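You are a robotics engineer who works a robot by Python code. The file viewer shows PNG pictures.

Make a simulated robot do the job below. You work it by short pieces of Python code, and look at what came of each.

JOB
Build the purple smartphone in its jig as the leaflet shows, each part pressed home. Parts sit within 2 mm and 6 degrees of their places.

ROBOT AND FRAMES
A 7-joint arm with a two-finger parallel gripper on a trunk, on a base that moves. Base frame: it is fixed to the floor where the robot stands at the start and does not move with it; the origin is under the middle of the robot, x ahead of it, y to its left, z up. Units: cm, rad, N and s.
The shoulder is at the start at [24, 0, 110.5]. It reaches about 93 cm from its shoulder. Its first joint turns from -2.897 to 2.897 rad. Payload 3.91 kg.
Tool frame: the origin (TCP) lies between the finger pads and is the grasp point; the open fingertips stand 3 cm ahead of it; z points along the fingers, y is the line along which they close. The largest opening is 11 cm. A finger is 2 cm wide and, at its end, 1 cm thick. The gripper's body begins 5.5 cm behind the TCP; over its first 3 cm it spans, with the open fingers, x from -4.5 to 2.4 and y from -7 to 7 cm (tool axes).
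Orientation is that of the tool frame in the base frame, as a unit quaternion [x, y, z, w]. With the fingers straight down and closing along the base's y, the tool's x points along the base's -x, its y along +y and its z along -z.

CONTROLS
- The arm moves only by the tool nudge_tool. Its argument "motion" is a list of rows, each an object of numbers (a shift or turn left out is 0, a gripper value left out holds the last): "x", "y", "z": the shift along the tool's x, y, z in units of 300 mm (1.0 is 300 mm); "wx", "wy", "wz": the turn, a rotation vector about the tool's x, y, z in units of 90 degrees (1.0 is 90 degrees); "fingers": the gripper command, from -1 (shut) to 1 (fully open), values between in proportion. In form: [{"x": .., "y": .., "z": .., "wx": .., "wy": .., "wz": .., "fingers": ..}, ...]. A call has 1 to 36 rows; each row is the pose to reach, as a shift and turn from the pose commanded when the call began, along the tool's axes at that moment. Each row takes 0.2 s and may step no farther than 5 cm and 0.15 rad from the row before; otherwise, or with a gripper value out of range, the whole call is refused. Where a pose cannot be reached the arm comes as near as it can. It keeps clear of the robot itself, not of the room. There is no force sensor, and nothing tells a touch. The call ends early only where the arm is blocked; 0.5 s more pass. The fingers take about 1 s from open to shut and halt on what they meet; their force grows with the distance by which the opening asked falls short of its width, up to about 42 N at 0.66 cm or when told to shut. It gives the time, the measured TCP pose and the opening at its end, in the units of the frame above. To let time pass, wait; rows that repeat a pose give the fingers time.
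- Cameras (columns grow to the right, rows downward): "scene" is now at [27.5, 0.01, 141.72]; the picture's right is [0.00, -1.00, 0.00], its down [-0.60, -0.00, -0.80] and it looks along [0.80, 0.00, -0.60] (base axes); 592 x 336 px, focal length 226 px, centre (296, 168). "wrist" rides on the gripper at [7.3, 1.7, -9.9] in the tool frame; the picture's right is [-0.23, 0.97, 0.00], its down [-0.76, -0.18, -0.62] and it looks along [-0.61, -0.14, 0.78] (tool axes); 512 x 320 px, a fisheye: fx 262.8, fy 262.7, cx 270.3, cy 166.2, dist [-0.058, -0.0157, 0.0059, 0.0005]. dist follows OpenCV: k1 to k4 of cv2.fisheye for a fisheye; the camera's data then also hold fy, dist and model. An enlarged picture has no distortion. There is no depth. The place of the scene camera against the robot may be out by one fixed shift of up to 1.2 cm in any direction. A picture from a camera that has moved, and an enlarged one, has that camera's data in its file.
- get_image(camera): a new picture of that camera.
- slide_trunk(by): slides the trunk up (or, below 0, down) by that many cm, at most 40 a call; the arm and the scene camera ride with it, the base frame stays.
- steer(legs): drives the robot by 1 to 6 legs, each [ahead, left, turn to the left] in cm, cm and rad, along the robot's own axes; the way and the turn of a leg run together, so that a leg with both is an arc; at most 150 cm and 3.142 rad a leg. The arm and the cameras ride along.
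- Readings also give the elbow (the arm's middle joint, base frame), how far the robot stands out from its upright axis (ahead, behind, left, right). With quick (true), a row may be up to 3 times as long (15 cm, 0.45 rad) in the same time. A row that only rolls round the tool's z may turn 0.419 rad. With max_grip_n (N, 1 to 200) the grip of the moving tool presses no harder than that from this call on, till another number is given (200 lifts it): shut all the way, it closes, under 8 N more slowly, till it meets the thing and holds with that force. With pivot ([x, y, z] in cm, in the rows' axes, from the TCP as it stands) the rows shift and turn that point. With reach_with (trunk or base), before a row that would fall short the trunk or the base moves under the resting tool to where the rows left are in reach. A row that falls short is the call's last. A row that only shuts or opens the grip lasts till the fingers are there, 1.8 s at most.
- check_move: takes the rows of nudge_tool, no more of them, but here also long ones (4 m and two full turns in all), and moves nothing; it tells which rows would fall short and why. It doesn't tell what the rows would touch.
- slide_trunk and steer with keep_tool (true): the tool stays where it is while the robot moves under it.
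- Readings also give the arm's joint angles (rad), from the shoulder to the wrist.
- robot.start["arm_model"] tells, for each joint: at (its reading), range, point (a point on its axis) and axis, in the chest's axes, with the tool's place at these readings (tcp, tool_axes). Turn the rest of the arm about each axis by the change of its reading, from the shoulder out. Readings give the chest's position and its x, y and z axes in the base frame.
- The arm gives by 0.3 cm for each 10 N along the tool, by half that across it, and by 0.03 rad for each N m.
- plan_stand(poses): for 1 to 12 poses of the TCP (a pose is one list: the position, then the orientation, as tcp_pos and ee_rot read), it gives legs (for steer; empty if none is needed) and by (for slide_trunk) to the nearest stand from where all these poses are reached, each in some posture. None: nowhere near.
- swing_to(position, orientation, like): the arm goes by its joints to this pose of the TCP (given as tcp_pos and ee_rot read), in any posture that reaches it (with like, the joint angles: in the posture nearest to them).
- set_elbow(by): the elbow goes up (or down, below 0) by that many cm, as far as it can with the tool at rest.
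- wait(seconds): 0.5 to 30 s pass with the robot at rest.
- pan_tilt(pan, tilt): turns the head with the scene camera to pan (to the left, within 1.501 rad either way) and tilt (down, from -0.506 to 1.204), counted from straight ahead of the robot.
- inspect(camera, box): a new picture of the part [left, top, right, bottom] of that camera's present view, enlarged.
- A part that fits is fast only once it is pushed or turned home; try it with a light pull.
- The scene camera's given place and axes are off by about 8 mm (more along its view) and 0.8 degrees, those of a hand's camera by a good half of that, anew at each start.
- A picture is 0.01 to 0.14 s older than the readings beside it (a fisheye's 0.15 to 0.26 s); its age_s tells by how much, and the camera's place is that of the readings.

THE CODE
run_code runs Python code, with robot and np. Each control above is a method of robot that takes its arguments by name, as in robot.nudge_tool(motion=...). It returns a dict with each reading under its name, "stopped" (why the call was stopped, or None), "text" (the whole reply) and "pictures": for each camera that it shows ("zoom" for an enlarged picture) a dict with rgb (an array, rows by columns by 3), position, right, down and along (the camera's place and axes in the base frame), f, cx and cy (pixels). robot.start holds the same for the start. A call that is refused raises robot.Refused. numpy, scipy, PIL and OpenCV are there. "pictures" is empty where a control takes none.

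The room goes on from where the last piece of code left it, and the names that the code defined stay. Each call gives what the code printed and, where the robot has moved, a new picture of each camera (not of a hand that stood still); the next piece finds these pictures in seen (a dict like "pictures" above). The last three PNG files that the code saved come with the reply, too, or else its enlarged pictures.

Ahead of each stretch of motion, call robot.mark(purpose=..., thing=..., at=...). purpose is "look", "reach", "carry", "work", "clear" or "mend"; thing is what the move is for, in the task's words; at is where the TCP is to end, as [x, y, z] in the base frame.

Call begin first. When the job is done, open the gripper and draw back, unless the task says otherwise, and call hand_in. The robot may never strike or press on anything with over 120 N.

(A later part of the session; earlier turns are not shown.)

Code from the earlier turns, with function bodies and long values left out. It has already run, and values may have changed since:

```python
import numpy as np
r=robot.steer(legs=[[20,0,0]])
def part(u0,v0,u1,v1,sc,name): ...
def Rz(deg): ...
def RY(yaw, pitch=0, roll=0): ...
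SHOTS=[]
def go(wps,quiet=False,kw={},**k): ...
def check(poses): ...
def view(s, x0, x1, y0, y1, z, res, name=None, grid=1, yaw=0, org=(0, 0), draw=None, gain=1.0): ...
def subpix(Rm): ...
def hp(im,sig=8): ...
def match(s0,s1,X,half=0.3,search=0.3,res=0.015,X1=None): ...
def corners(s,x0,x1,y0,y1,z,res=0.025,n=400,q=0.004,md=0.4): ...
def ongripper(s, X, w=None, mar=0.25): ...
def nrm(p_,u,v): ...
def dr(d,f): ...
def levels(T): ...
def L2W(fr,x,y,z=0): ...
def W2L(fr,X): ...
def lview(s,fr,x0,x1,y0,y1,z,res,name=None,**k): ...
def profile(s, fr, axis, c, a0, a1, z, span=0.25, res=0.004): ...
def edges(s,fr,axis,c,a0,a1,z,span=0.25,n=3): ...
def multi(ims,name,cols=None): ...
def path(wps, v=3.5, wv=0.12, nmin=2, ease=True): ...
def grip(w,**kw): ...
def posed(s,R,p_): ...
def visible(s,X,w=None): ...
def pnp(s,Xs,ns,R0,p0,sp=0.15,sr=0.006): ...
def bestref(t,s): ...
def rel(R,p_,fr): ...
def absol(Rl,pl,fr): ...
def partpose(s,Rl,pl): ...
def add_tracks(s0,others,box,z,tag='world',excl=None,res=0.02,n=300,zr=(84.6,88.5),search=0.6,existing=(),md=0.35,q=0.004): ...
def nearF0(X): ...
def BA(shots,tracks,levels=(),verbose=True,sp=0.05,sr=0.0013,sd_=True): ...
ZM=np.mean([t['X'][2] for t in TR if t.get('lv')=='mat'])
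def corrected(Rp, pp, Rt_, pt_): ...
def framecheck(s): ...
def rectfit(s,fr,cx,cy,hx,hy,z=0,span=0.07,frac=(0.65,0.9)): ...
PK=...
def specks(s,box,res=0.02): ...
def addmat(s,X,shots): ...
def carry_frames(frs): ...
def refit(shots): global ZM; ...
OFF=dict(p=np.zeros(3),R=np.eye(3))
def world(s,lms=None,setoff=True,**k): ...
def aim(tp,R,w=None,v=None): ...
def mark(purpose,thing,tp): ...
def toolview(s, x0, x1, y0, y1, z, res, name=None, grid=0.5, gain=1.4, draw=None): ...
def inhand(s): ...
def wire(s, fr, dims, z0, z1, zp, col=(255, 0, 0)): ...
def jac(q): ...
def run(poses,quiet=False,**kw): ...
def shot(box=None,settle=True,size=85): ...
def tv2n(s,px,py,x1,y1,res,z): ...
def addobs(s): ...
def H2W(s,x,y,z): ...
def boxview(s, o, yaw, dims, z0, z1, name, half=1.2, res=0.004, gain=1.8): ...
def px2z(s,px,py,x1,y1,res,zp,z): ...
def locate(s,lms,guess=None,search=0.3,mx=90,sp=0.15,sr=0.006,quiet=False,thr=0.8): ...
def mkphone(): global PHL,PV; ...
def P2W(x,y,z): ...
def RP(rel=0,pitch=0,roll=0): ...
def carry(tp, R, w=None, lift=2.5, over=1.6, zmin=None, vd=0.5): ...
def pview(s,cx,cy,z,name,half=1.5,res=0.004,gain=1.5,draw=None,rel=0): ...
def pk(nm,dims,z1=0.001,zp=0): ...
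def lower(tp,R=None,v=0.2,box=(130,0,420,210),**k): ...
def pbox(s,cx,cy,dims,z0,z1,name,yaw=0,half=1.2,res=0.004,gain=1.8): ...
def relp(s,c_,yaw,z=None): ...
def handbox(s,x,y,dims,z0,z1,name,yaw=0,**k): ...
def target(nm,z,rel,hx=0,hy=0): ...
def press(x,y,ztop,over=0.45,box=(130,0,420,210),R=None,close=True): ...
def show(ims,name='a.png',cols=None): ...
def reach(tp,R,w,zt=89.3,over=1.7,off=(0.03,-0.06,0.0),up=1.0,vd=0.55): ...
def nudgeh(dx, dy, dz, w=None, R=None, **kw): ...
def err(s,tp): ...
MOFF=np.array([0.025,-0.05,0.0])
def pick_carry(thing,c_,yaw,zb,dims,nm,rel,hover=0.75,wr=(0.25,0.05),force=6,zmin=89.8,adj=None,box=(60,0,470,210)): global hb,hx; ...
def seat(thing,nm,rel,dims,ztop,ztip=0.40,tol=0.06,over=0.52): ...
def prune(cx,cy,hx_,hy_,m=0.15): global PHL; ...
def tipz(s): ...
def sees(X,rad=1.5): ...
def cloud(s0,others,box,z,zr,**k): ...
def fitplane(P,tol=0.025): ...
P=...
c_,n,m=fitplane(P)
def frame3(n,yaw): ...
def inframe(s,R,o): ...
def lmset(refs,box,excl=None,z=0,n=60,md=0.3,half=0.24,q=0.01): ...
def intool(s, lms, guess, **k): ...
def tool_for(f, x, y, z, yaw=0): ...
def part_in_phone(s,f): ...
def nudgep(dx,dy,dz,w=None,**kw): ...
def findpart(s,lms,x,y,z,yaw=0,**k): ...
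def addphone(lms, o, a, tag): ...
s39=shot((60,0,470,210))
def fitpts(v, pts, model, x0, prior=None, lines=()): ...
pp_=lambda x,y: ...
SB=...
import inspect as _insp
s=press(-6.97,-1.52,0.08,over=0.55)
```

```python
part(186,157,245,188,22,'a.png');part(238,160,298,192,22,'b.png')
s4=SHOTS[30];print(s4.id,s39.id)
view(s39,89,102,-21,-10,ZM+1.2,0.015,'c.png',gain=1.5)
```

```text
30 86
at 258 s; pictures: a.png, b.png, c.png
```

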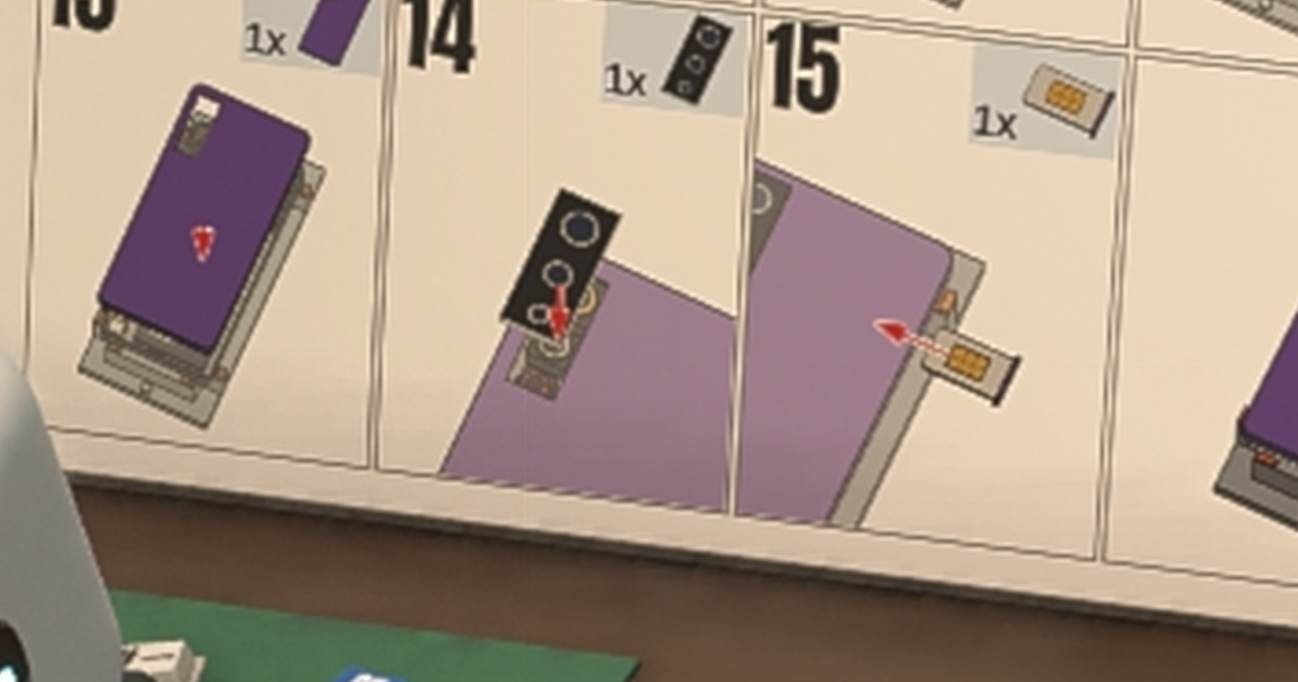

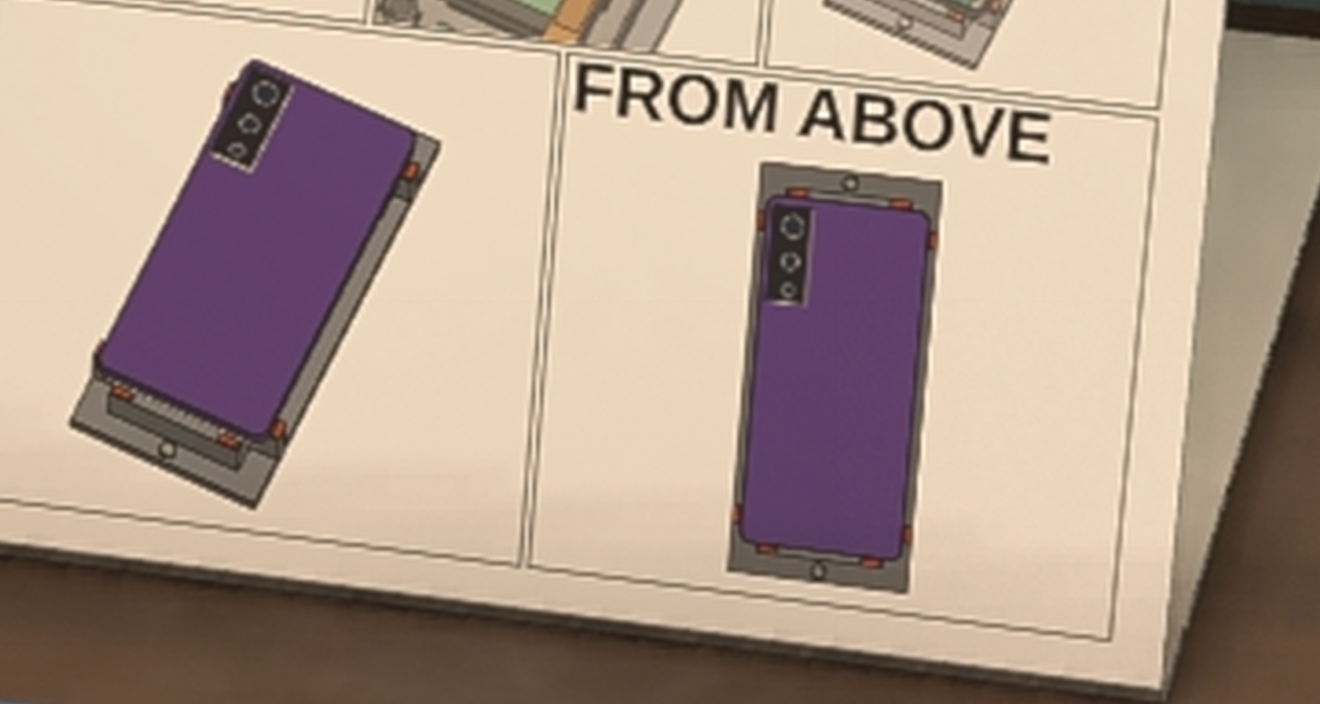

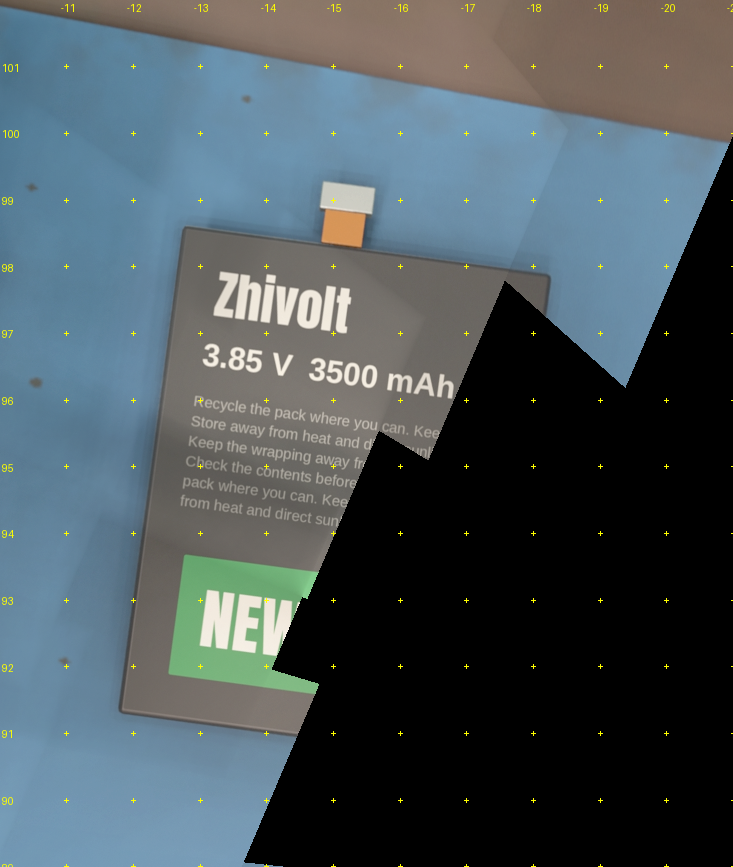

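```python
print(sees([95,-15.5,ZM+1.2],3))
```

```text
[(17, 5, 30.6, [0.86, 0.49, -0.17]), (21, 4, 16.9, [0.36, -0.22, -0.91]), (30, 4, 12.5, [-0.13, -0.11, -0.99]), (31, 4, 12.5, [-0.13, -0.11, -0.99]), (37, 4, 24.8, [0.81, 0.25, -0.53]), (63, 4, 26.2, [0.38, -0.71, -0.59]), (82, 4, 18.4, [0.44, -0.32, -0.84]), (88, 4, 18.2, [0.42, -0.31, -0.85])]
at 258 s; pictures: none, as the robot has not moved
```

```python
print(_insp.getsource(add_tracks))
oth=[SHOTS[i] for i in (21,82,88,86,63,17)]
P=cloud(SHOTS[30],oth,(91,98.5,-18.3,-12),ZM+1.2,0.5)
print(len(P));c_,n_,inl=fitplane(P);print(c_-[0,0,ZM],n_,inl.sum())
view(SHOTS[30],89,102,-21,-10,c_[2],0.018,'t0.png',gain=1.5)
view(SHOTS[21],89,102,-21,-10,c_[2],0.018,'t1.png',gain=1.5)
view(SHOTS[82],89,102,-21,-10,c_[2],0.018,'t2.png',gain=1.5)
show(['t0.png','t1.png','t2.png'])
view(SHOTS[17],89,102,-21,-10,c_[2],0.018,'t0.png',gain=1.5)
view(SHOTS[63],89,102,-21,-10,c_[2],0.018,'t1.png',gain=1.5)
view(SHOTS[37],89,102,-21,-10,c_[2],0.018,'t2.png',gain=1.5)
show(['t0.png','t1.png','t2.png'],'b.png')
```

```text
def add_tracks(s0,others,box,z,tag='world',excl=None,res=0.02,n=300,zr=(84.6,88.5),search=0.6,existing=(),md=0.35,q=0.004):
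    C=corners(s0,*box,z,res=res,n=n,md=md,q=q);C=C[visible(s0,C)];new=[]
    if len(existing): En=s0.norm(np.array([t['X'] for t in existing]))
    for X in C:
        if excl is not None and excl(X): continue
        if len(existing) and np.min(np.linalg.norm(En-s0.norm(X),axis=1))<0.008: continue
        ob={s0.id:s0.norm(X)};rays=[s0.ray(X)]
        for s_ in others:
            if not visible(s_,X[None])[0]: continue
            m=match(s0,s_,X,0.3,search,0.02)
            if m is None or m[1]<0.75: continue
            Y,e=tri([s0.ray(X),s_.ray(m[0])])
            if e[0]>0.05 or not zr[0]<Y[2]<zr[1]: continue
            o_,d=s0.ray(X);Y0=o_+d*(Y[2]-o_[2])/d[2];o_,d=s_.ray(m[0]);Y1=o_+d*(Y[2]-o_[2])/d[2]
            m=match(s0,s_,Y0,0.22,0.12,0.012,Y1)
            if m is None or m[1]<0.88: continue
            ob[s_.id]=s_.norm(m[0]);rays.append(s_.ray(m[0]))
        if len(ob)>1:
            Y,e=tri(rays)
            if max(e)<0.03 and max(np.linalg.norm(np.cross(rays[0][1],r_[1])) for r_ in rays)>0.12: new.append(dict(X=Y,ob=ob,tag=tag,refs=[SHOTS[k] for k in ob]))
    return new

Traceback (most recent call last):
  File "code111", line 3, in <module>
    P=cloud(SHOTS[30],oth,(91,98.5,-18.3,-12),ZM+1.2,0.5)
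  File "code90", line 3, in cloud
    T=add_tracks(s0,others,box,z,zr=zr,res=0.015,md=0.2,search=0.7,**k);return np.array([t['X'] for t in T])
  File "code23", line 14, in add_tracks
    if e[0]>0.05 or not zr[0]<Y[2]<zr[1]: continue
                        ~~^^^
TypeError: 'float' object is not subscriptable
at 258 s; pictures: none, as the robot has not moved
```

```python
P=cloud(SHOTS[30],oth,(91,98.5,-18.3,-12),ZM+1.2,(ZM+0.7,ZM+1.8))
print(len(P));c_,n_,inl=fitplane(P);print(c_-[0,0,ZM],n_,inl.sum())
view(SHOTS[30],89,102,-21,-10,c_[2],0.018,'t0.png',gain=1.5)
view(SHOTS[21],89,102,-21,-10,c_[2],0.018,'t1.png',gain=1.5)
view(SHOTS[82],89,102,-21,-10,c_[2],0.018,'t2.png',gain=1.5)
show(['t0.png','t1.png','t2.png'])
view(SHOTS[17],89,102,-21,-10,c_[2],0.018,'t0.png',gain=1.5)
view(SHOTS[63],89,102,-21,-10,c_[2],0.018,'t1.png',gain=1.5)
view(SHOTS[37],89,102,-21,-10,c_[2],0.018,'t2.png',gain=1.5)
show(['t0.png','t1.png','t2.png'],'b.png')
```

```text
116
[ 94.163 -14.512   1.273] [0.002 0.001 1.   ] 116
at 258 s; pictures: a.png, b.png
```

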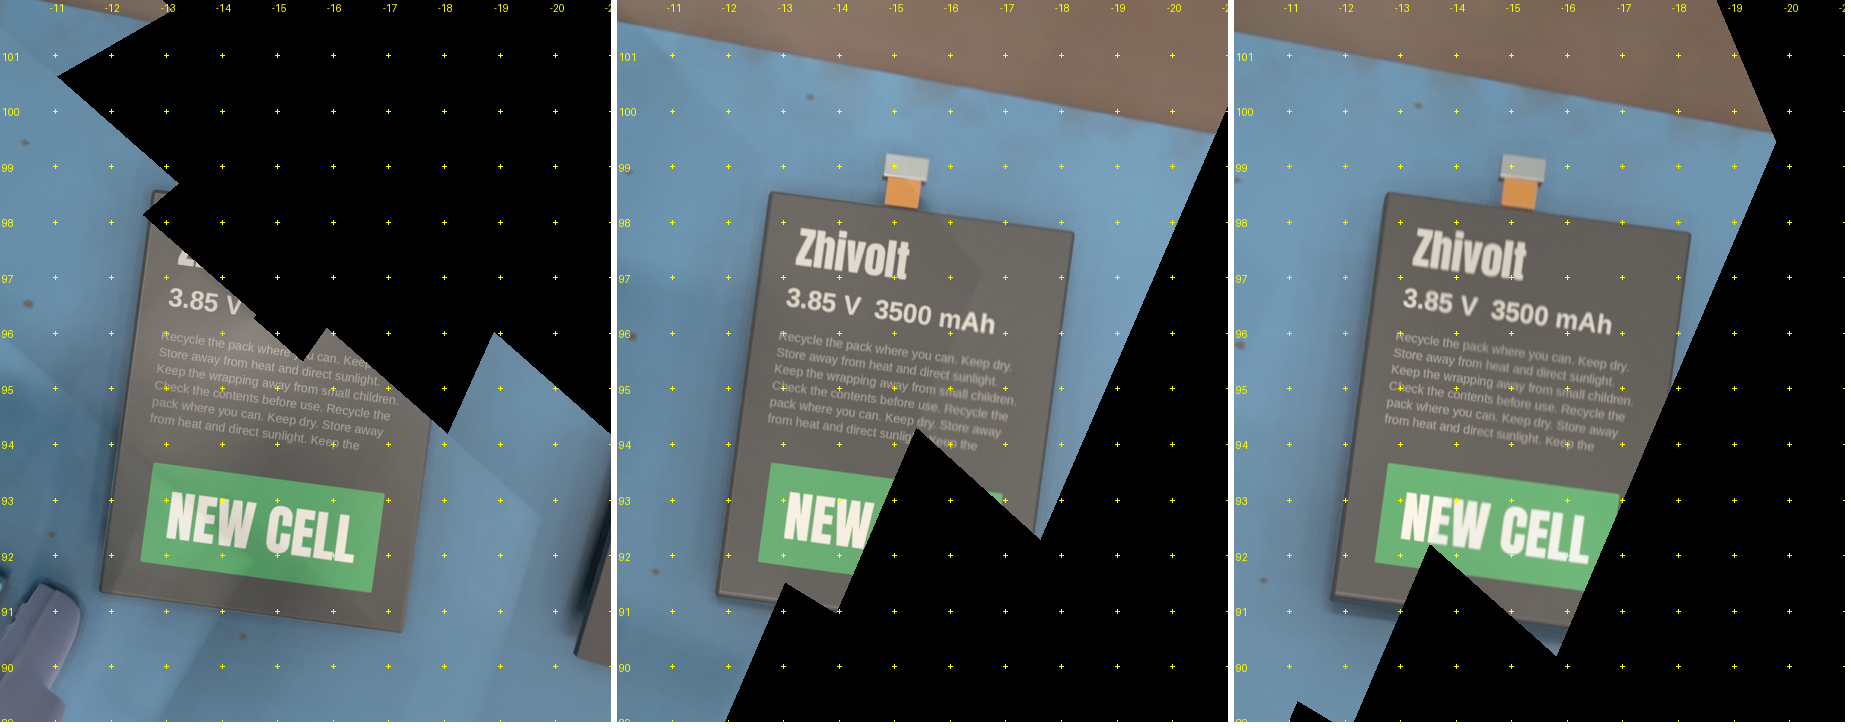

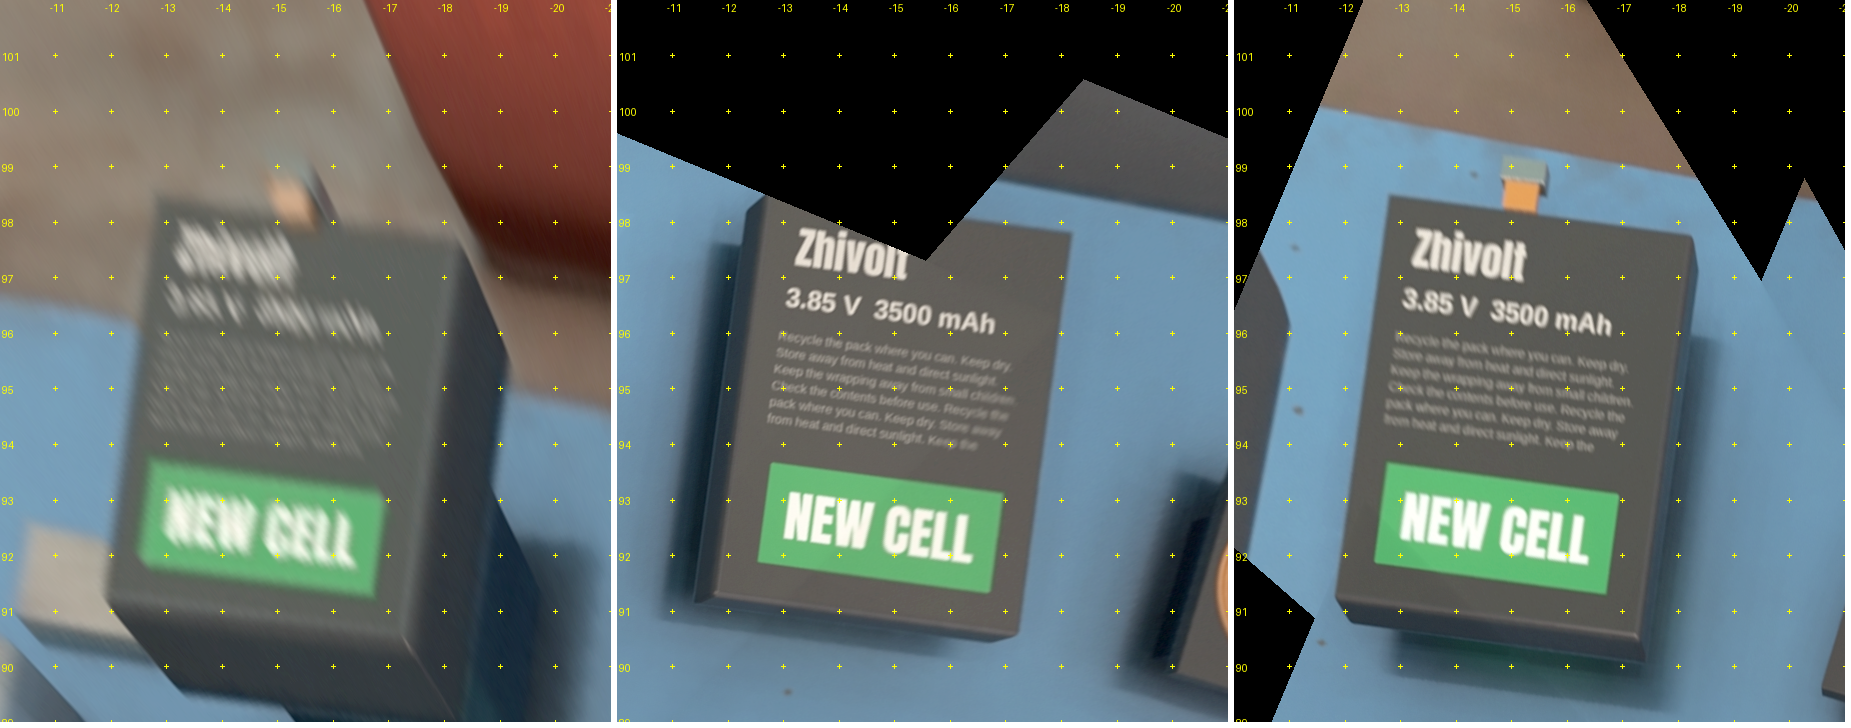

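```python
zt=c_[2]
fr=dict(o=np.array([94.59,-15.0,0]),yaw=-7.6)
for i in (21,30,82,86,88):
    s_=SHOTS[i];print(i)
    print(' left hi',edges(s_,fr,1,2.77,1.5,3.3,zt),' lo',edges(s_,fr,1,2.77,-3.3,-1.5,zt))
    print(' right hi',edges(s_,fr,1,-2.77,1.5,3.3,zt),' lo',edges(s_,fr,1,-2.77,-3.3,-1.5,zt))
    print(' top L',edges(s_,fr,0,3.67,1,2.5,zt),' R',edges(s_,fr,0,3.67,-2.5,-1,zt))
    print(' bot L',edges(s_,fr,0,-3.67,1.5,2.5,zt),' R',edges(s_,fr,0,-3.67,-2.5,-1.5,zt))
boxview(SHOTS[21],fr['o'],fr['yaw'],(7.35,5.55),zt-.47,zt,'t0.png',half=(5,3.5),res=0.01)
boxview(SHOTS[30],fr['o'],fr['yaw'],(7.35,5.55),zt-.47,zt,'t1.png',half=(5,3.5),res=0.01)
show(['t0.png','t1.png'])
print(sees(P2W(-0.8,0,0),3))
```

```text
21
 left hi [(2.698, -3.6), (2.766, 7.6), (2.957, 1.0)]  lo [(2.674, 1.5), (2.706, -6.5), (2.772, 5.3)]
 right hi [(-2.869, -1.0), (-2.79, -9.8), (-2.742, 3.3)]  lo [(-3.0, 1.4), (-2.958, 1.3), (-2.79, -2.1)]
 top L [(3.448, -0.1), (3.644, 0.2), (3.895, 0.2)]  R [(3.507, 0.2), (3.632, 0.2), (3.9, 0.2)]
 bot L [(-3.902, 2.9), (-3.817, -0.2), (-3.446, -0.2)]  R []
30
 left hi [(2.68, 2.4), (2.71, -8.0), (2.77, 7.1)]  lo [(2.715, -3.8), (2.763, 4.2), (2.79, -3.3)]
 right hi []  lo [(-2.915, -1.0), (-2.773, -4.2), (-2.695, -1.4)]
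 top L [(3.488, 0.4), (3.757, 0.2), (3.873, 0.2)]  R [(3.761, 0.4), (3.809, 0.2), (3.864, 0.2)]
 bot L [(-3.647, -2.2), (-3.599, -2.2), (-3.56, -2.5)]  R [(-3.847, -0.2), (-3.805, -0.2), (-3.447, -0.2)]
82
 left hi [(2.706, -3.1), (2.782, 6.5), (2.889, 1.1)]  lo [(2.71, -5.6), (2.788, 5.9), (2.975, 1.4)]
 right hi [(-2.991, 1.3), (-2.784, -10.5), (-2.738, 2.4)]  lo []
 top L [(3.439, 0.3), (3.627, 0.2), (3.785, 0.2)]  R [(3.439, 0.3), (3.64, 0.2), (3.785, 0.2)]
 bot L []  R []
86
 left hi [(2.698, -4.1), (2.752, 7.4), (2.814, 1.3)]  lo [(2.673, 2.4), (2.704, -8.6), (2.756, 7.0)]
 right hi [(-2.938, -0.7), (-2.869, -0.8), (-2.799, -1.8)]  lo []
 top L [(3.466, -0.3), (3.606, -0.1), (3.631, -0.1)]  R [(3.671, 0.3), (3.784, 0.4), (3.844, 0.2)]
 bot L [(-3.87, -0.7), (-3.757, -0.7), (-3.606, -0.7)]  R []
88
 left hi [(2.696, -3.2), (2.772, 6.5), (2.873, 1.0)]  lo [(2.701, -5.4), (2.779, 5.4), (2.959, 1.3)]
 right hi [(-2.97, 1.5), (-2.794, -5.7), (-2.747, 2.5)]  lo []
 top L [(3.437, 0.2), (3.636, 0.2), (3.761, 0.3)]  R [(3.435, 0.2), (3.75, 0.2), (3.779, 0.2)]
 bot L []  R []
[(1, 4, 27.9, [0.31, -0.48, -0.82]), (2, 4, 22.4, [0.24, -0.7, -0.67]), (4, 5, 15.3, [0.42, -0.18, -0.89]), (5, 5, 15.1, [0.43, -0.18, -0.88]), (6, 5, 14.4, [0.44, -0.19, -0.88]), (7, 5, 14.4, [0.44, -0.19, -0.88]), (21, 5, 18.6, [-0.25, 0.59, -0.77]), (22, 4, 18.2, [-0.26, 0.6, -0.76]), (23, 4, 18.2, [-0.26, 0.6, -0.76]), (24, 4, 18.6, [-0.25, 0.59, -0.77]), (25, 4, 18.3, [-0.25, 0.6, -0.76]), (27, 4, 18.2, [-0.26, 0.6, -0.76]), (28, 4, 18.2, [-0.26, 0.6, -0.76]), (29, 4, 18.4, [-0.25, 0.59, -0.76]), (32, 5, 17.5, [-0.29, 0.51, -0.81]), (33, 4, 17.3, [-0.29, 0.53, -0.8]), (34, 4, 17.7, [-0.29, 0.51, -0.81]), (35, 4, 17.1, [-0.28, 0.52, -0.81]), (38, 4, 16.4, [0.43, 0.23, -0.87]), (39, 4, 16.2, [0.45,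 0.25, -0.86]), (40, 4, 16.1, [0.44, 0.25, -0.86]), (41, 4, 16.6, [0.43, 0.24, -0.87]), (42, 4, 16.1, [0.45, 0.24, -0.86]), (51, 4, 15.2, [0.14, -0.31, -0.94]), (52, 4, 14.7, [0.15, -0.31, -0.94]), (53, 4, 15.4, [0.14, -0.31, -0.94]), (54, 4, 14.8, [0.15, -0.31, -0.94]), (57, 4, 15.2, [0.06, -0.29, -0.96]), (58, 4, 14.5, [0.06, -0.3, -0.95]), (59, 4, 15.1, [0.06, -0.29, -0.96]), (60, 4, 14.7, [0.06, -0.3, -0.95]), (63, 4, 14.9, [-0.05, -0.27, -0.96]), (64, 4, 14.4, [-0.06, -0.28, -0.96]), (65, 4, 15.1, [-0.05, -0.27, -0.96]), (66, 4, 14.6, [-0.05, -0.28, -0.96]), (67, 4, 14.4, [-0.07, -0.28, -0.96]), (68, 4, 14.6, [-0.06, -0.28, -0.96]), (69, 4, 14.4, [-0.06, -0.29, -0.96]), (70, 4, 15.0, [-0.06, -0.27, -0.96]), (72, 4, 14.4, [-0.05, -0.28, -0.96]), (73, 4, 14.4, [-0.05, -0.28, -0.96]), (74, 4, 14.4, [-0.05, -0.28, -0.96]), (75, 4, 14.5, [-0.06, -0.28, -0.96]), (76, 4, 14.5, [-0.06, -0.28, -0.96]), (77, 4, 15.0, [-0.07, -0.27, -0.96]), (78, 4, 14.7, [-0.07, -0.27, -0.96]), (82, 4, 17.1, [-0.16, 0.52, -0.84]), (83, 4, 16.8, [-0.17, 0.53, -0.83]), (84, 4, 17.1, [-0.16, 0.51, -0.85]), (85, 4, 16.9, [-0.17, 0.54, -0.82]), (88, 4, 17.3, [-0.18, 0.52, -0.84]), (89, 4, 16.8, [-0.19, 0.53, -0.83]), (90, 4, 17.2, [-0.18, 0.52, -0.83]), (91, 5, 16.8, [-0.18, 0.53, -0.83]), (97, 4, 18.1, [0.52, 0.42, -0.75])]
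at 258 s; pictures: a.png
```

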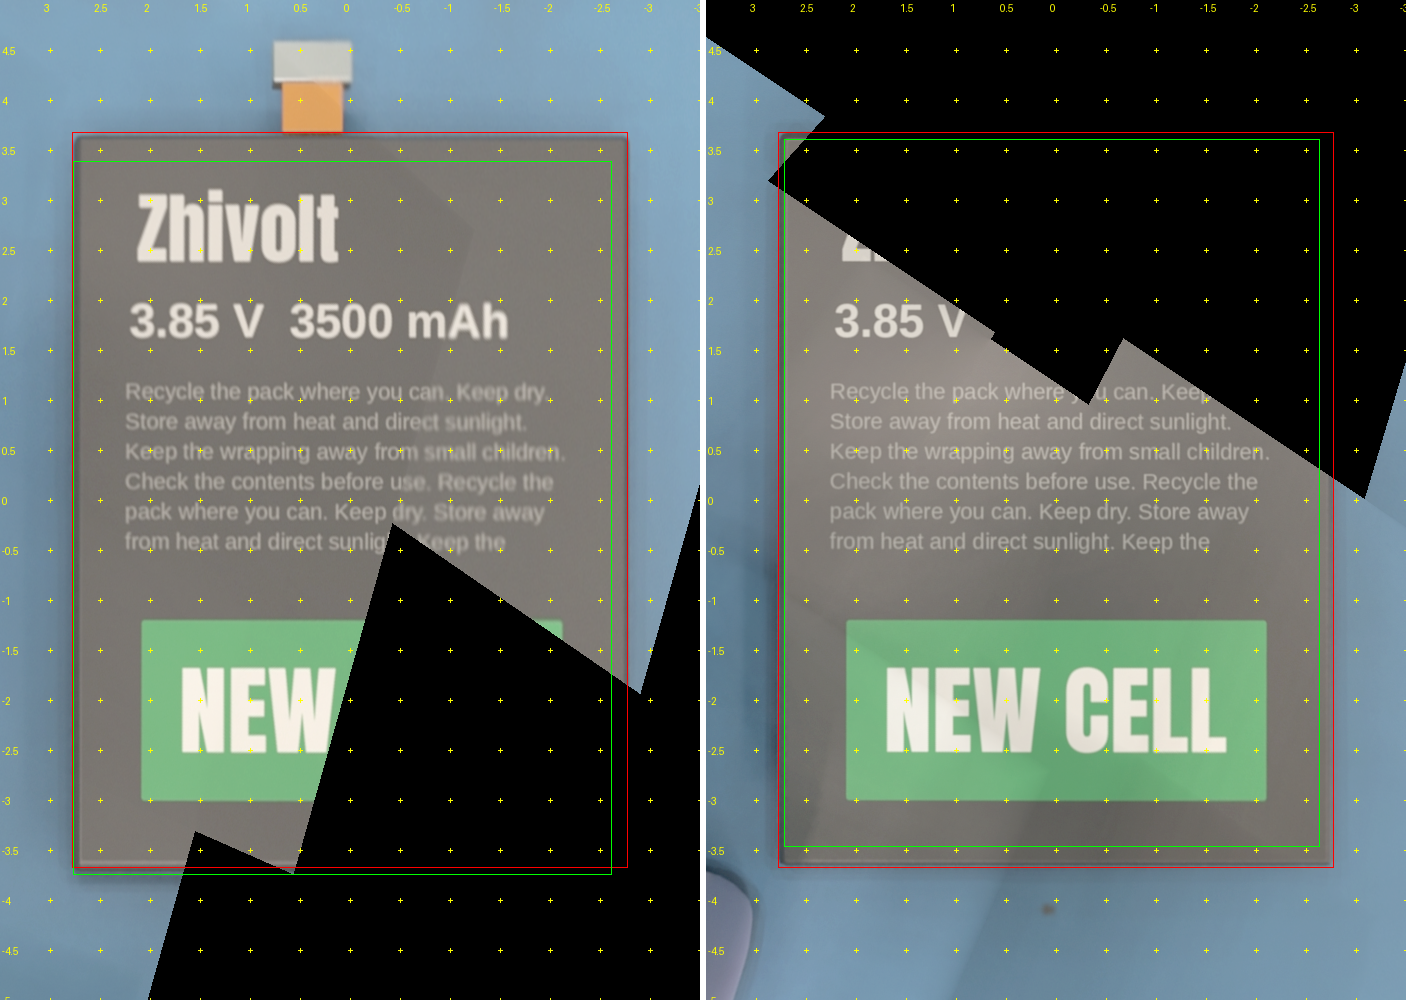

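```python
for i in (21,30,82,86,88):
    s_=SHOTS[i];print(i)
    print(' top L',edges(s_,fr,'x',3.67,1,2.5,zt),' R',edges(s_,fr,'x',3.67,-2.5,-1,zt))
    print(' bot L',edges(s_,fr,'x',-3.67,1.5,2.5,zt),' R',edges(s_,fr,'x',-3.67,-2.5,-1.5,zt))
    print(' lab L',edges(s_,fr,'x',-1.2,1.2,2.0,zt,n=1),' R',edges(s_,fr,'x',-1.2,-2.0,-1.2,zt,n=1),edges(s_,fr,'y',2.1,-2.8,-1.4,zt,n=1),edges(s_,fr,'y',-2.1,-2.8,-1.4,zt,n=1))
pview(SHOTS[91],0,0,0.15,'t0.png',half=(8.6,4.3),res=0.012)
pview(SHOTS[97],0,0,0.15,'t1.png',half=(8.6,4.3),res=0.012)
show(['t0.png','t1.png'])
```

```text
21
 top L [(3.604, -2.8), (3.645, 7.1), (3.717, 0.7)]  R [(3.593, -1.6), (3.644, 5.8), (3.743, 0.5)]
 bot L [(-3.678, 4.0), (-3.648, 5.2), (-3.607, -3.8)]  R []
 lab L [(-1.202, -9.6)]  R [(-1.281, 1.5)] [(2.085, -10.3)] [(-2.118, -0.6)]
30
 top L [(3.789, 0.6), (3.864, -0.6), (3.886, -0.7)]  R []
 bot L [(-3.658, -6.2), (-3.624, 4.6), (-3.592, -2.4)]  R [(-3.659, -7.5), (-3.624, 3.2), (-3.593, -0.8)]
 lab L [(-1.201, -8.9)]  R [(-1.204, -9.4)] [(2.097, -10.4)] [(-2.105, 10.7)]
82
 top L [(3.631, 5.5), (3.833, 0.2), (3.895, 0.2)]  R [(3.628, 6.1), (3.776, 0.1), (3.864, 0.3)]
 bot L [(-3.697, 4.6), (-3.667, 5.0), (-3.623, -3.9)]  R [(-3.644, 0.5), (-3.55, 0.5), (-3.458, 0.5)]
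 lab L [(-1.209, -9.2)]  R [(-1.214, -7.6)] [(2.087, -10.6)] [(-2.117, 3.1)]
86
 top L [(3.624, -4.7), (3.659, 7.4), (3.687, -2.8)]  R [(3.625, -3.4), (3.666, 6.4), (3.743, 1.2)]
 bot L [(-3.672, -9.4), (-3.626, 8.3), (-3.589, -4.1)]  R []
 lab L [(-1.193, -10.1)]  R [] [(2.085, -10.1)] []
88
 top L [(3.642, 5.5), (3.802, 0.2), (3.853, 0.2)]  R [(3.589, -1.3), (3.637, 6.7), (3.716, 0.4)]
 bot L [(-3.685, 3.3), (-3.66, 3.3), (-3.615, -2.6)]  R []
 lab L [(-1.202, -8.8)]  R [(-1.209, -6.5)] [(2.078, -10.0)] []
at 258 s; pictures: a.png
```

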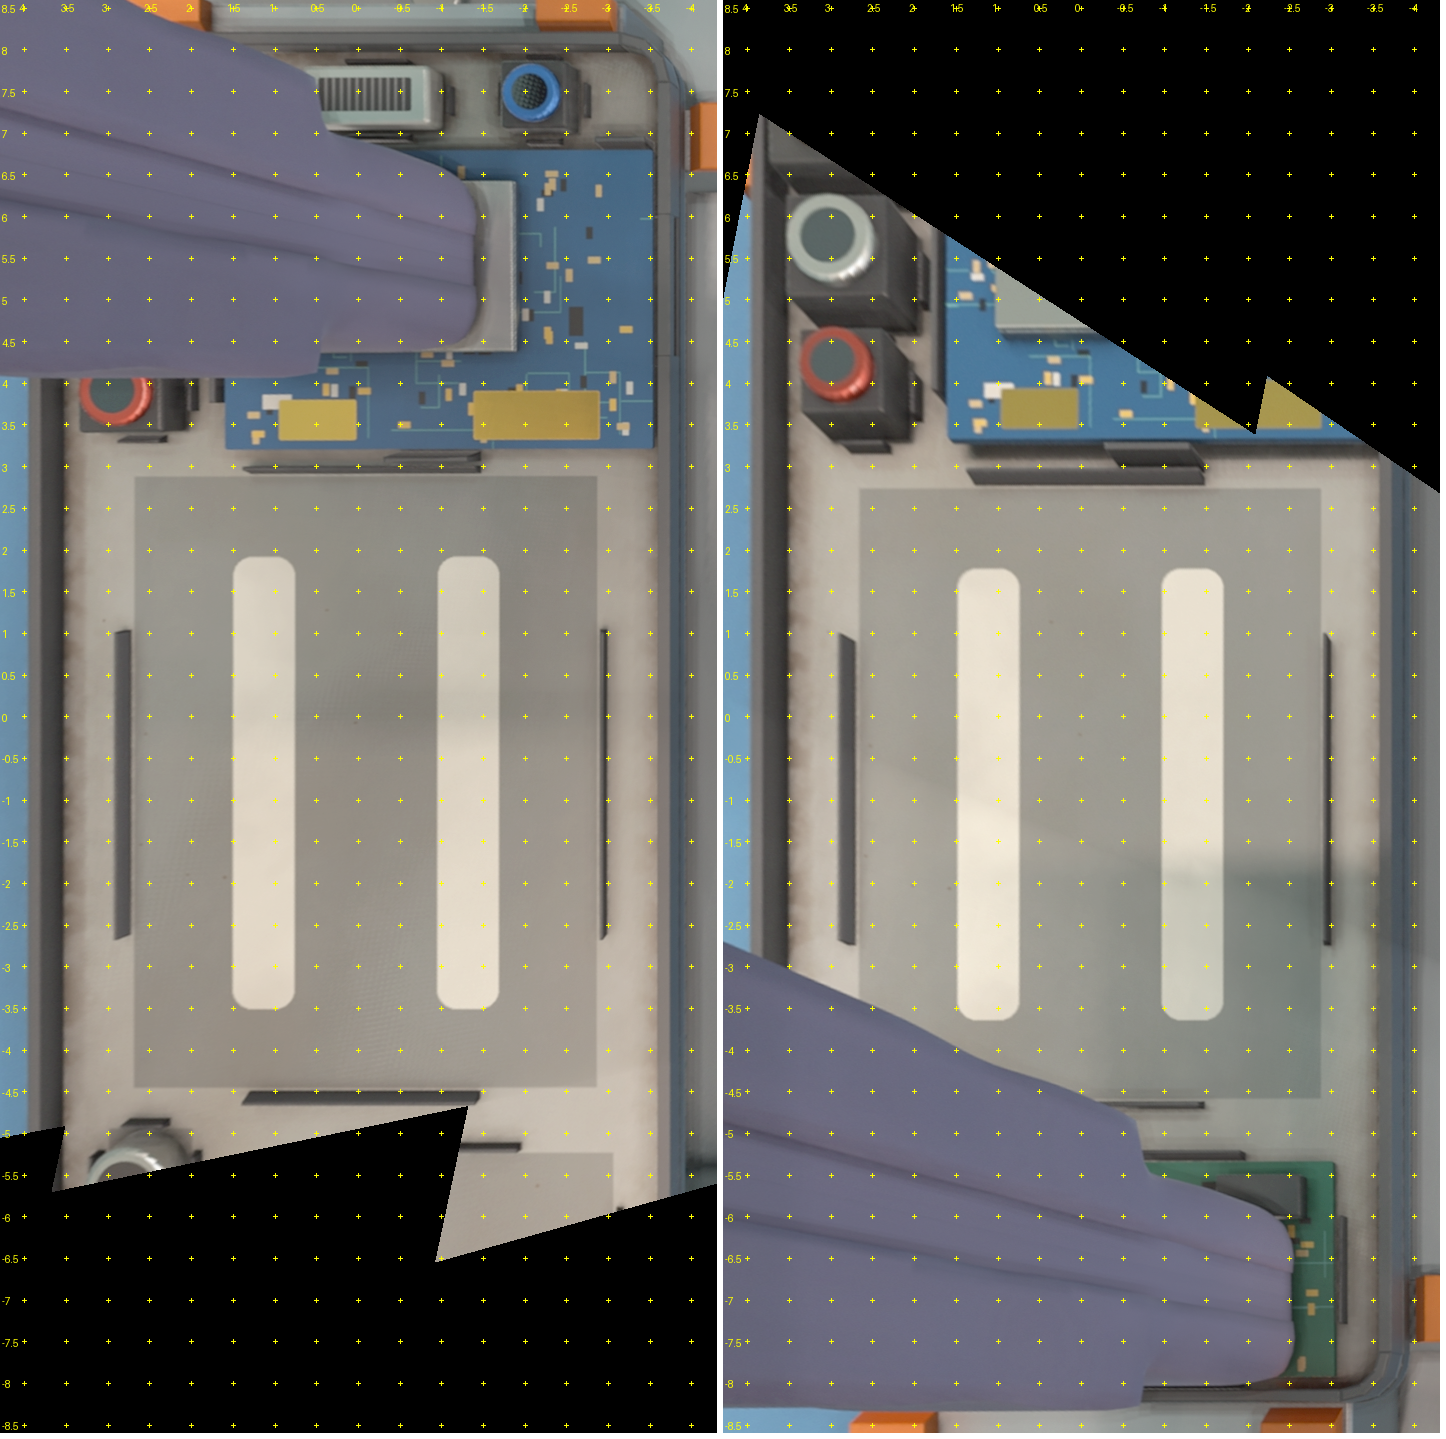

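```python
cB=np.r_[(fr['o']+Rz(-7.6)@np.array([-0.008,-0.008,0]))[:2],zt];yB=-7.65;RB=Rz(yB)
BT=lmset([inframe(SHOTS[i],RB,cB) for i in (21,30,86,82)],(-3.3,3.3,-2.4,2.4),md=0.4,n=80)
print(len(BT))
tp=cB+[0,0,-0.47+0.22]
wps=reach(tp,RY(yB),6.7,zt=90.0,over=1.7,up=1.2)
ps=path(wps);print(len(ps));print(check(ps))
```

```text
64
20
every row is in reach
None
at 258 s; pictures: scene, wrist
```

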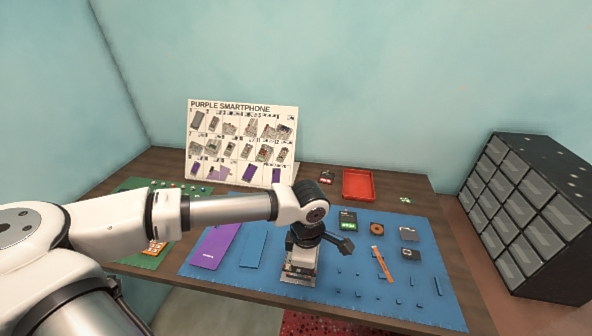

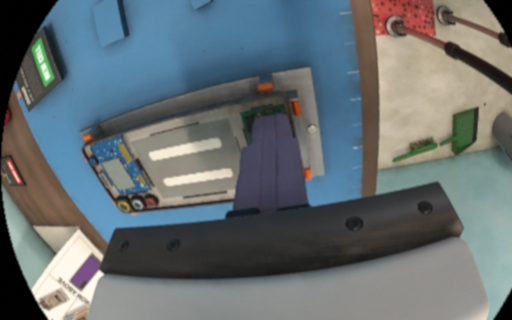

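```python
mark('reach','battery (NEW CELL)',tp)
run(ps,quiet=True)
s=shot((60,0,470,210));world(s)
f=intool(s,BT,inframe(s,RB,cB).fix)
print(s.read['joints'] if 'joints' in s.read else s.read.keys())
toolview(s,-5,5,-4.5,4.5,0.25,0.012,'a.png')
```

```text
locate: n 27 of 36 inl 26 med 0.23 sd deg [0.04  0.059 0.026] cm [0.004 0.006 0.01 ] | shift [0.082 0.022 0.001] [-0.026 -0.058 -0.022]
shot 98 tip [ 94.527 -15.003  86.171] in phone [ 11.921 -11.992  -1.224] tip-cmd [-0.024 -0.057  0.028] [-0.063  0.16   0.199] w 6.69
locate: n 62 of 64 inl 62 med 0.18 sd deg [0.101 0.096 0.035] cm [0.006 0.001 0.01 ] | shift [0.007 0.001 0.003] [-0.06  -0.208 -0.013]
tip in part [-0.047 -0.003 -0.219] [-0.123 -0.048  0.186]
dict_keys(['stopped', 'text', 't', 'tcp_pos', 'ee_rot', 'width', 'joint angles', 'elbow', 'trunk travel left (down, up)', 'robot x, y, heading', 'stands out', 'chest position', 'chest axes', 'head pan, tilt'])
at 263 s; pictures: scene, wrist, a.png
```

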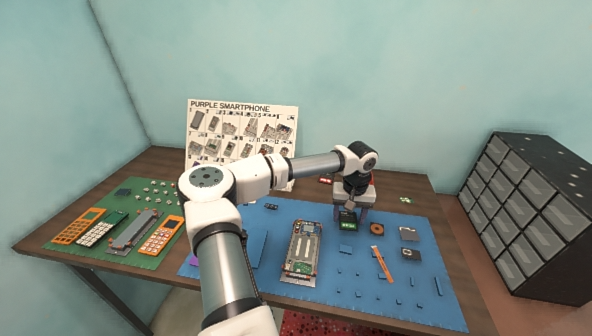

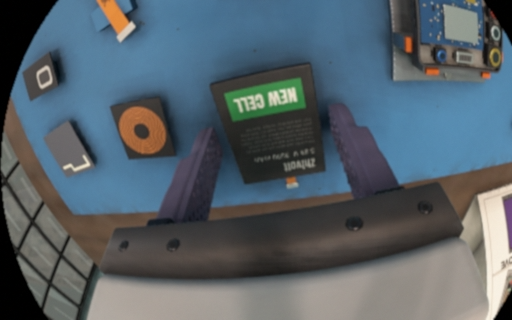

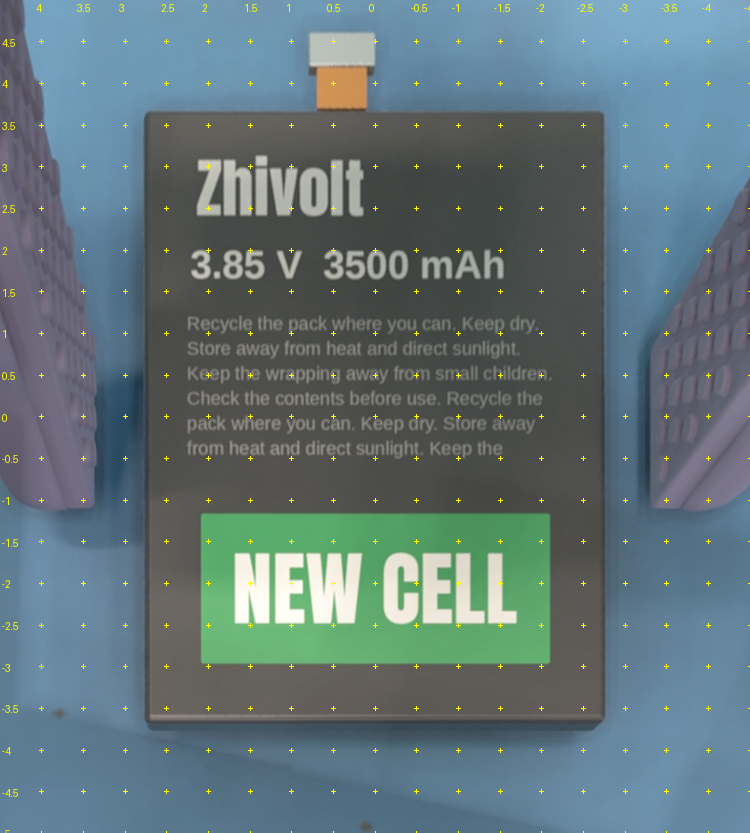

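```python
sBT=s
grip(0,max_grip_n=12,quiet=True)
s=shot((0,0,470,230));world(s)
f=intool(s,BT,f);sBT2=s
view(s,74,97,-37,-17,ZM+0.9,0.02,'a.png',gain=1.5)
```

```text
locate: n 43 of 53 inl 42 med 0.33 sd deg [0.03  0.05  0.017] cm [0.003 0.005 0.009] | shift [0.068 0.021 0.003] [-0.037 -0.053 -0.039]
shot 99 tip [ 94.523 -15.008  86.173] in phone [ 11.918 -11.997  -1.222] tip-cmd [-0.028 -0.061  0.031] [-0.071  0.162  0.201] w 5.51
locate: n 62 of 64 inl 62 med 0.23 sd deg [0.1   0.095 0.036] cm [0.006 0.001 0.01 ] | shift [ 0.002 -0.011 -0.003] [-0.011 -0.066  0.158]
tip in part [-0.045 -0.014 -0.222] [-0.134 -0.113  0.344]
at 265 s; pictures: scene, wrist, a.png
```

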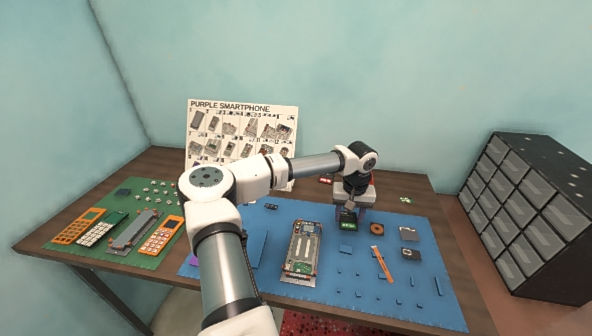

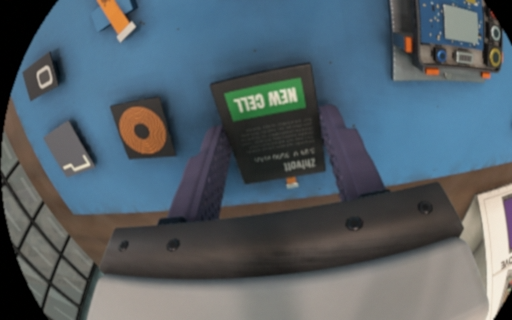

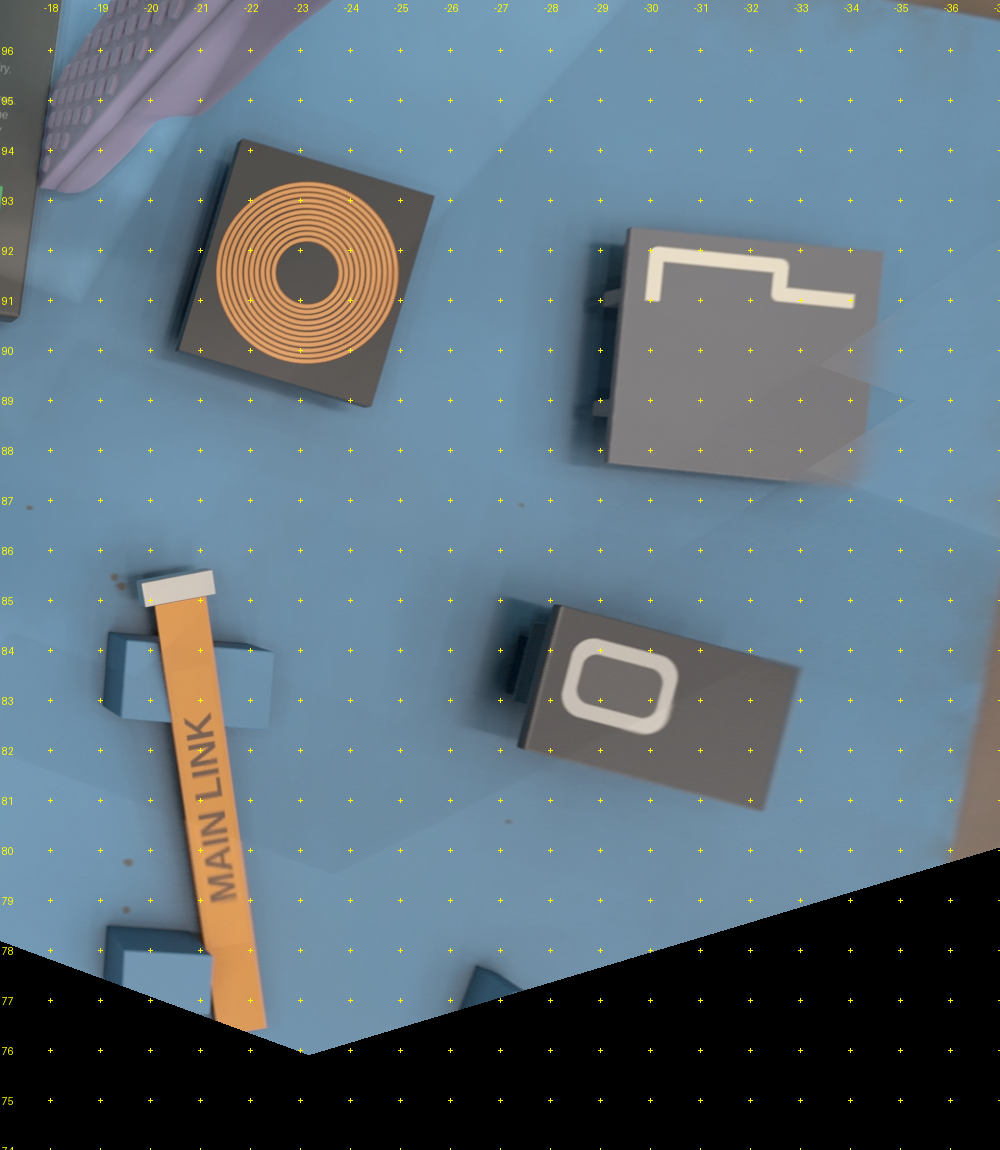

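```python
OFF.update(p=MOFF.copy(),R=np.eye(3))
tg,Rg=tool_for(f,*PK['batt'],0.47+0.75)
mark('carry','battery (NEW CELL)',tool_for(f,*PK['batt'],0.65)[0])
go(carry(tg,Rg,zmin=90.2,over=1.2),quiet=True)
s=shot((60,0,470,210))
prune(*PK['batt'],4.2,3.2,0.3)
world(s);f=intool(s,BT,f);o,a=part_in_phone(s,f)
try: r=findpart(s,SB,*PK['sub'],0.1)
except Exception as e: print(e)
pview(s,0,0,0.1,'a.png',half=(8.6,4.3),res=0.012)
```

```text
locate: n 36 of 43 inl 35 med 0.21 sd deg [0.024 0.032 0.014] cm [0.004 0.002 0.003] | shift [ 0.01  -0.041 -0.056] [-0.031  0.024 -0.079]
shot 100 tip [84.152 -0.954 88.349] in phone [-0.886 -0.117  0.954] tip-cmd [ 0.002 -0.151 -0.044] [ 0.044 -0.208  0.038] w 5.51
locate: n 62 of 64 inl 62 med 0.18 sd deg [0.101 0.096 0.035] cm [0.006 0.001 0.01 ] | shift [-0.004  0.     0.007] [ 0.017  0.066 -0.014]
tip in part [-0.048 -0.013 -0.215] [-0.117 -0.047  0.33 ]
part in phone [-0.839 -0.104  1.169] ypr [ 0.027 -0.274 -0.053]
locate: n 44 of 47 inl 43 med 0.14 sd deg [0.492 0.569 0.08 ] cm [0.008 0.006 0.054] | shift [ 0.034 -0.043 -0.049] [-0.326  0.29   0.01 ]
part in phone [-6.666 -0.79   0.12 ] ypr [ 0.326 -0.29   0.008]
at 268 s; pictures: scene, wrist, a.png
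```

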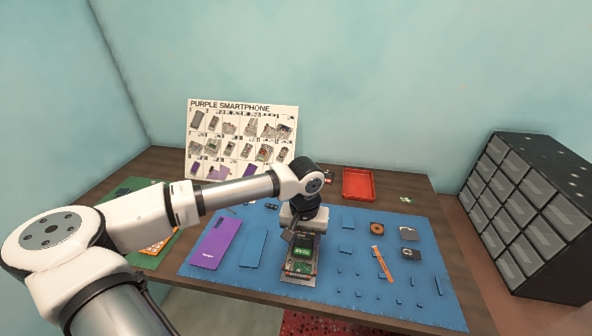

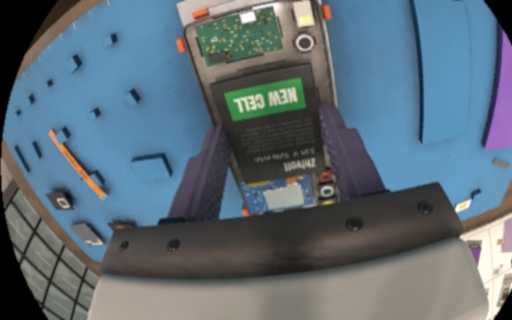

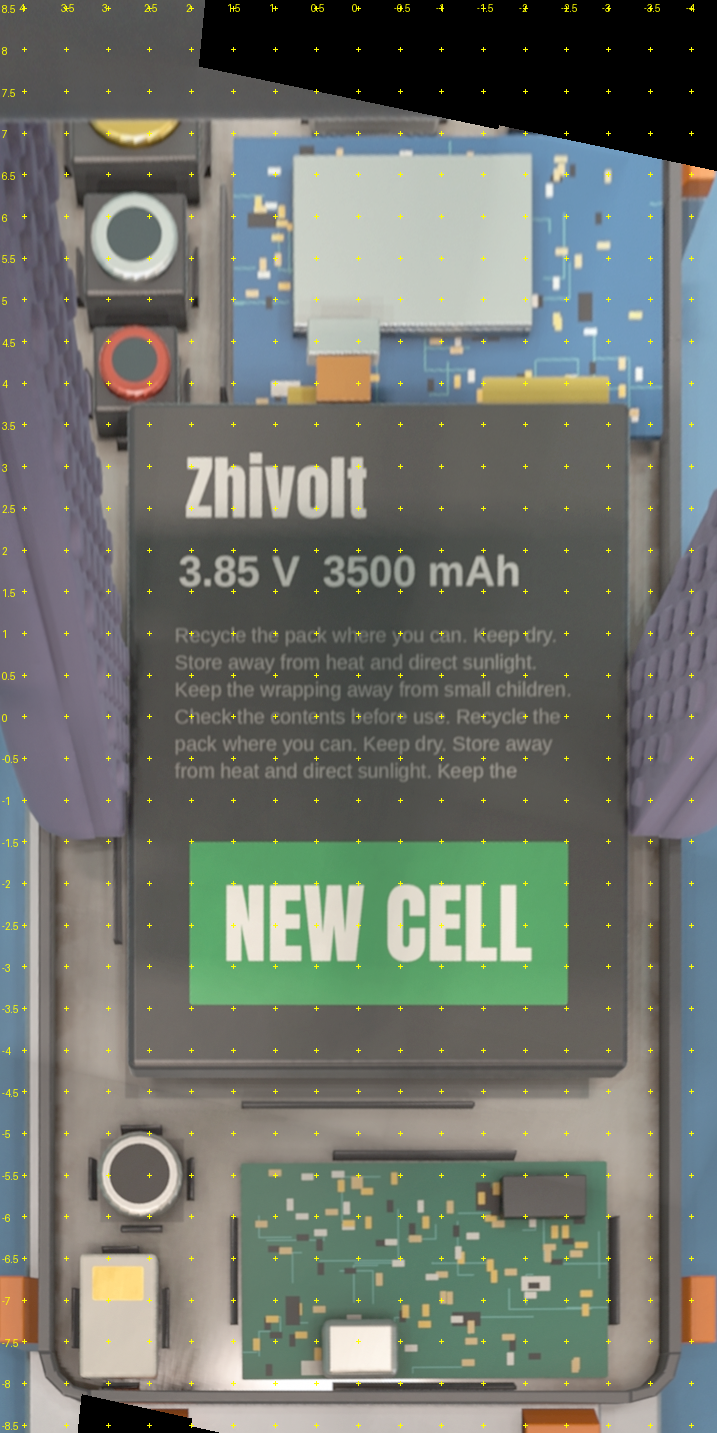

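```python
sSB=s
addphone(SB,np.array([-6.665,-0.79,0.11]),np.array([0.2,0,0]),'sub')
OFF['p']=0.7*OFF['p']+0.3*MOFF
tg,Rg=tool_for(f,*PK['batt'],0.47+0.20)
s=lower(tg,Rg,v=0.18);f=intool(s,BT,f);o,a=part_in_phone(s,f)
pview(s,-0.8,0,o[2],'a.png',half=(5.6,4.3),res=0.01)
```

```text
shot 101 tip [84.152 -0.841 87.829] in phone [-0.908 -0.006  0.435] tip-cmd [-0.011 -0.11  -0.051] [ 0.065 -0.043  0.187] w 5.51
locate: n 62 of 64 inl 62 med 0.21 sd deg [0.101 0.096 0.036] cm [0.006 0.001 0.01 ] | shift [ 0.002 -0.001 -0.005] [-0.05   0.09   0.091]
tip in part [-0.046 -0.015 -0.22 ] [-0.167  0.043  0.422]
part in phone [-0.861  0.008  0.655] ypr [ 0.071  0.076 -0.057]
at 270 s; pictures: scene, wrist, a.png
```

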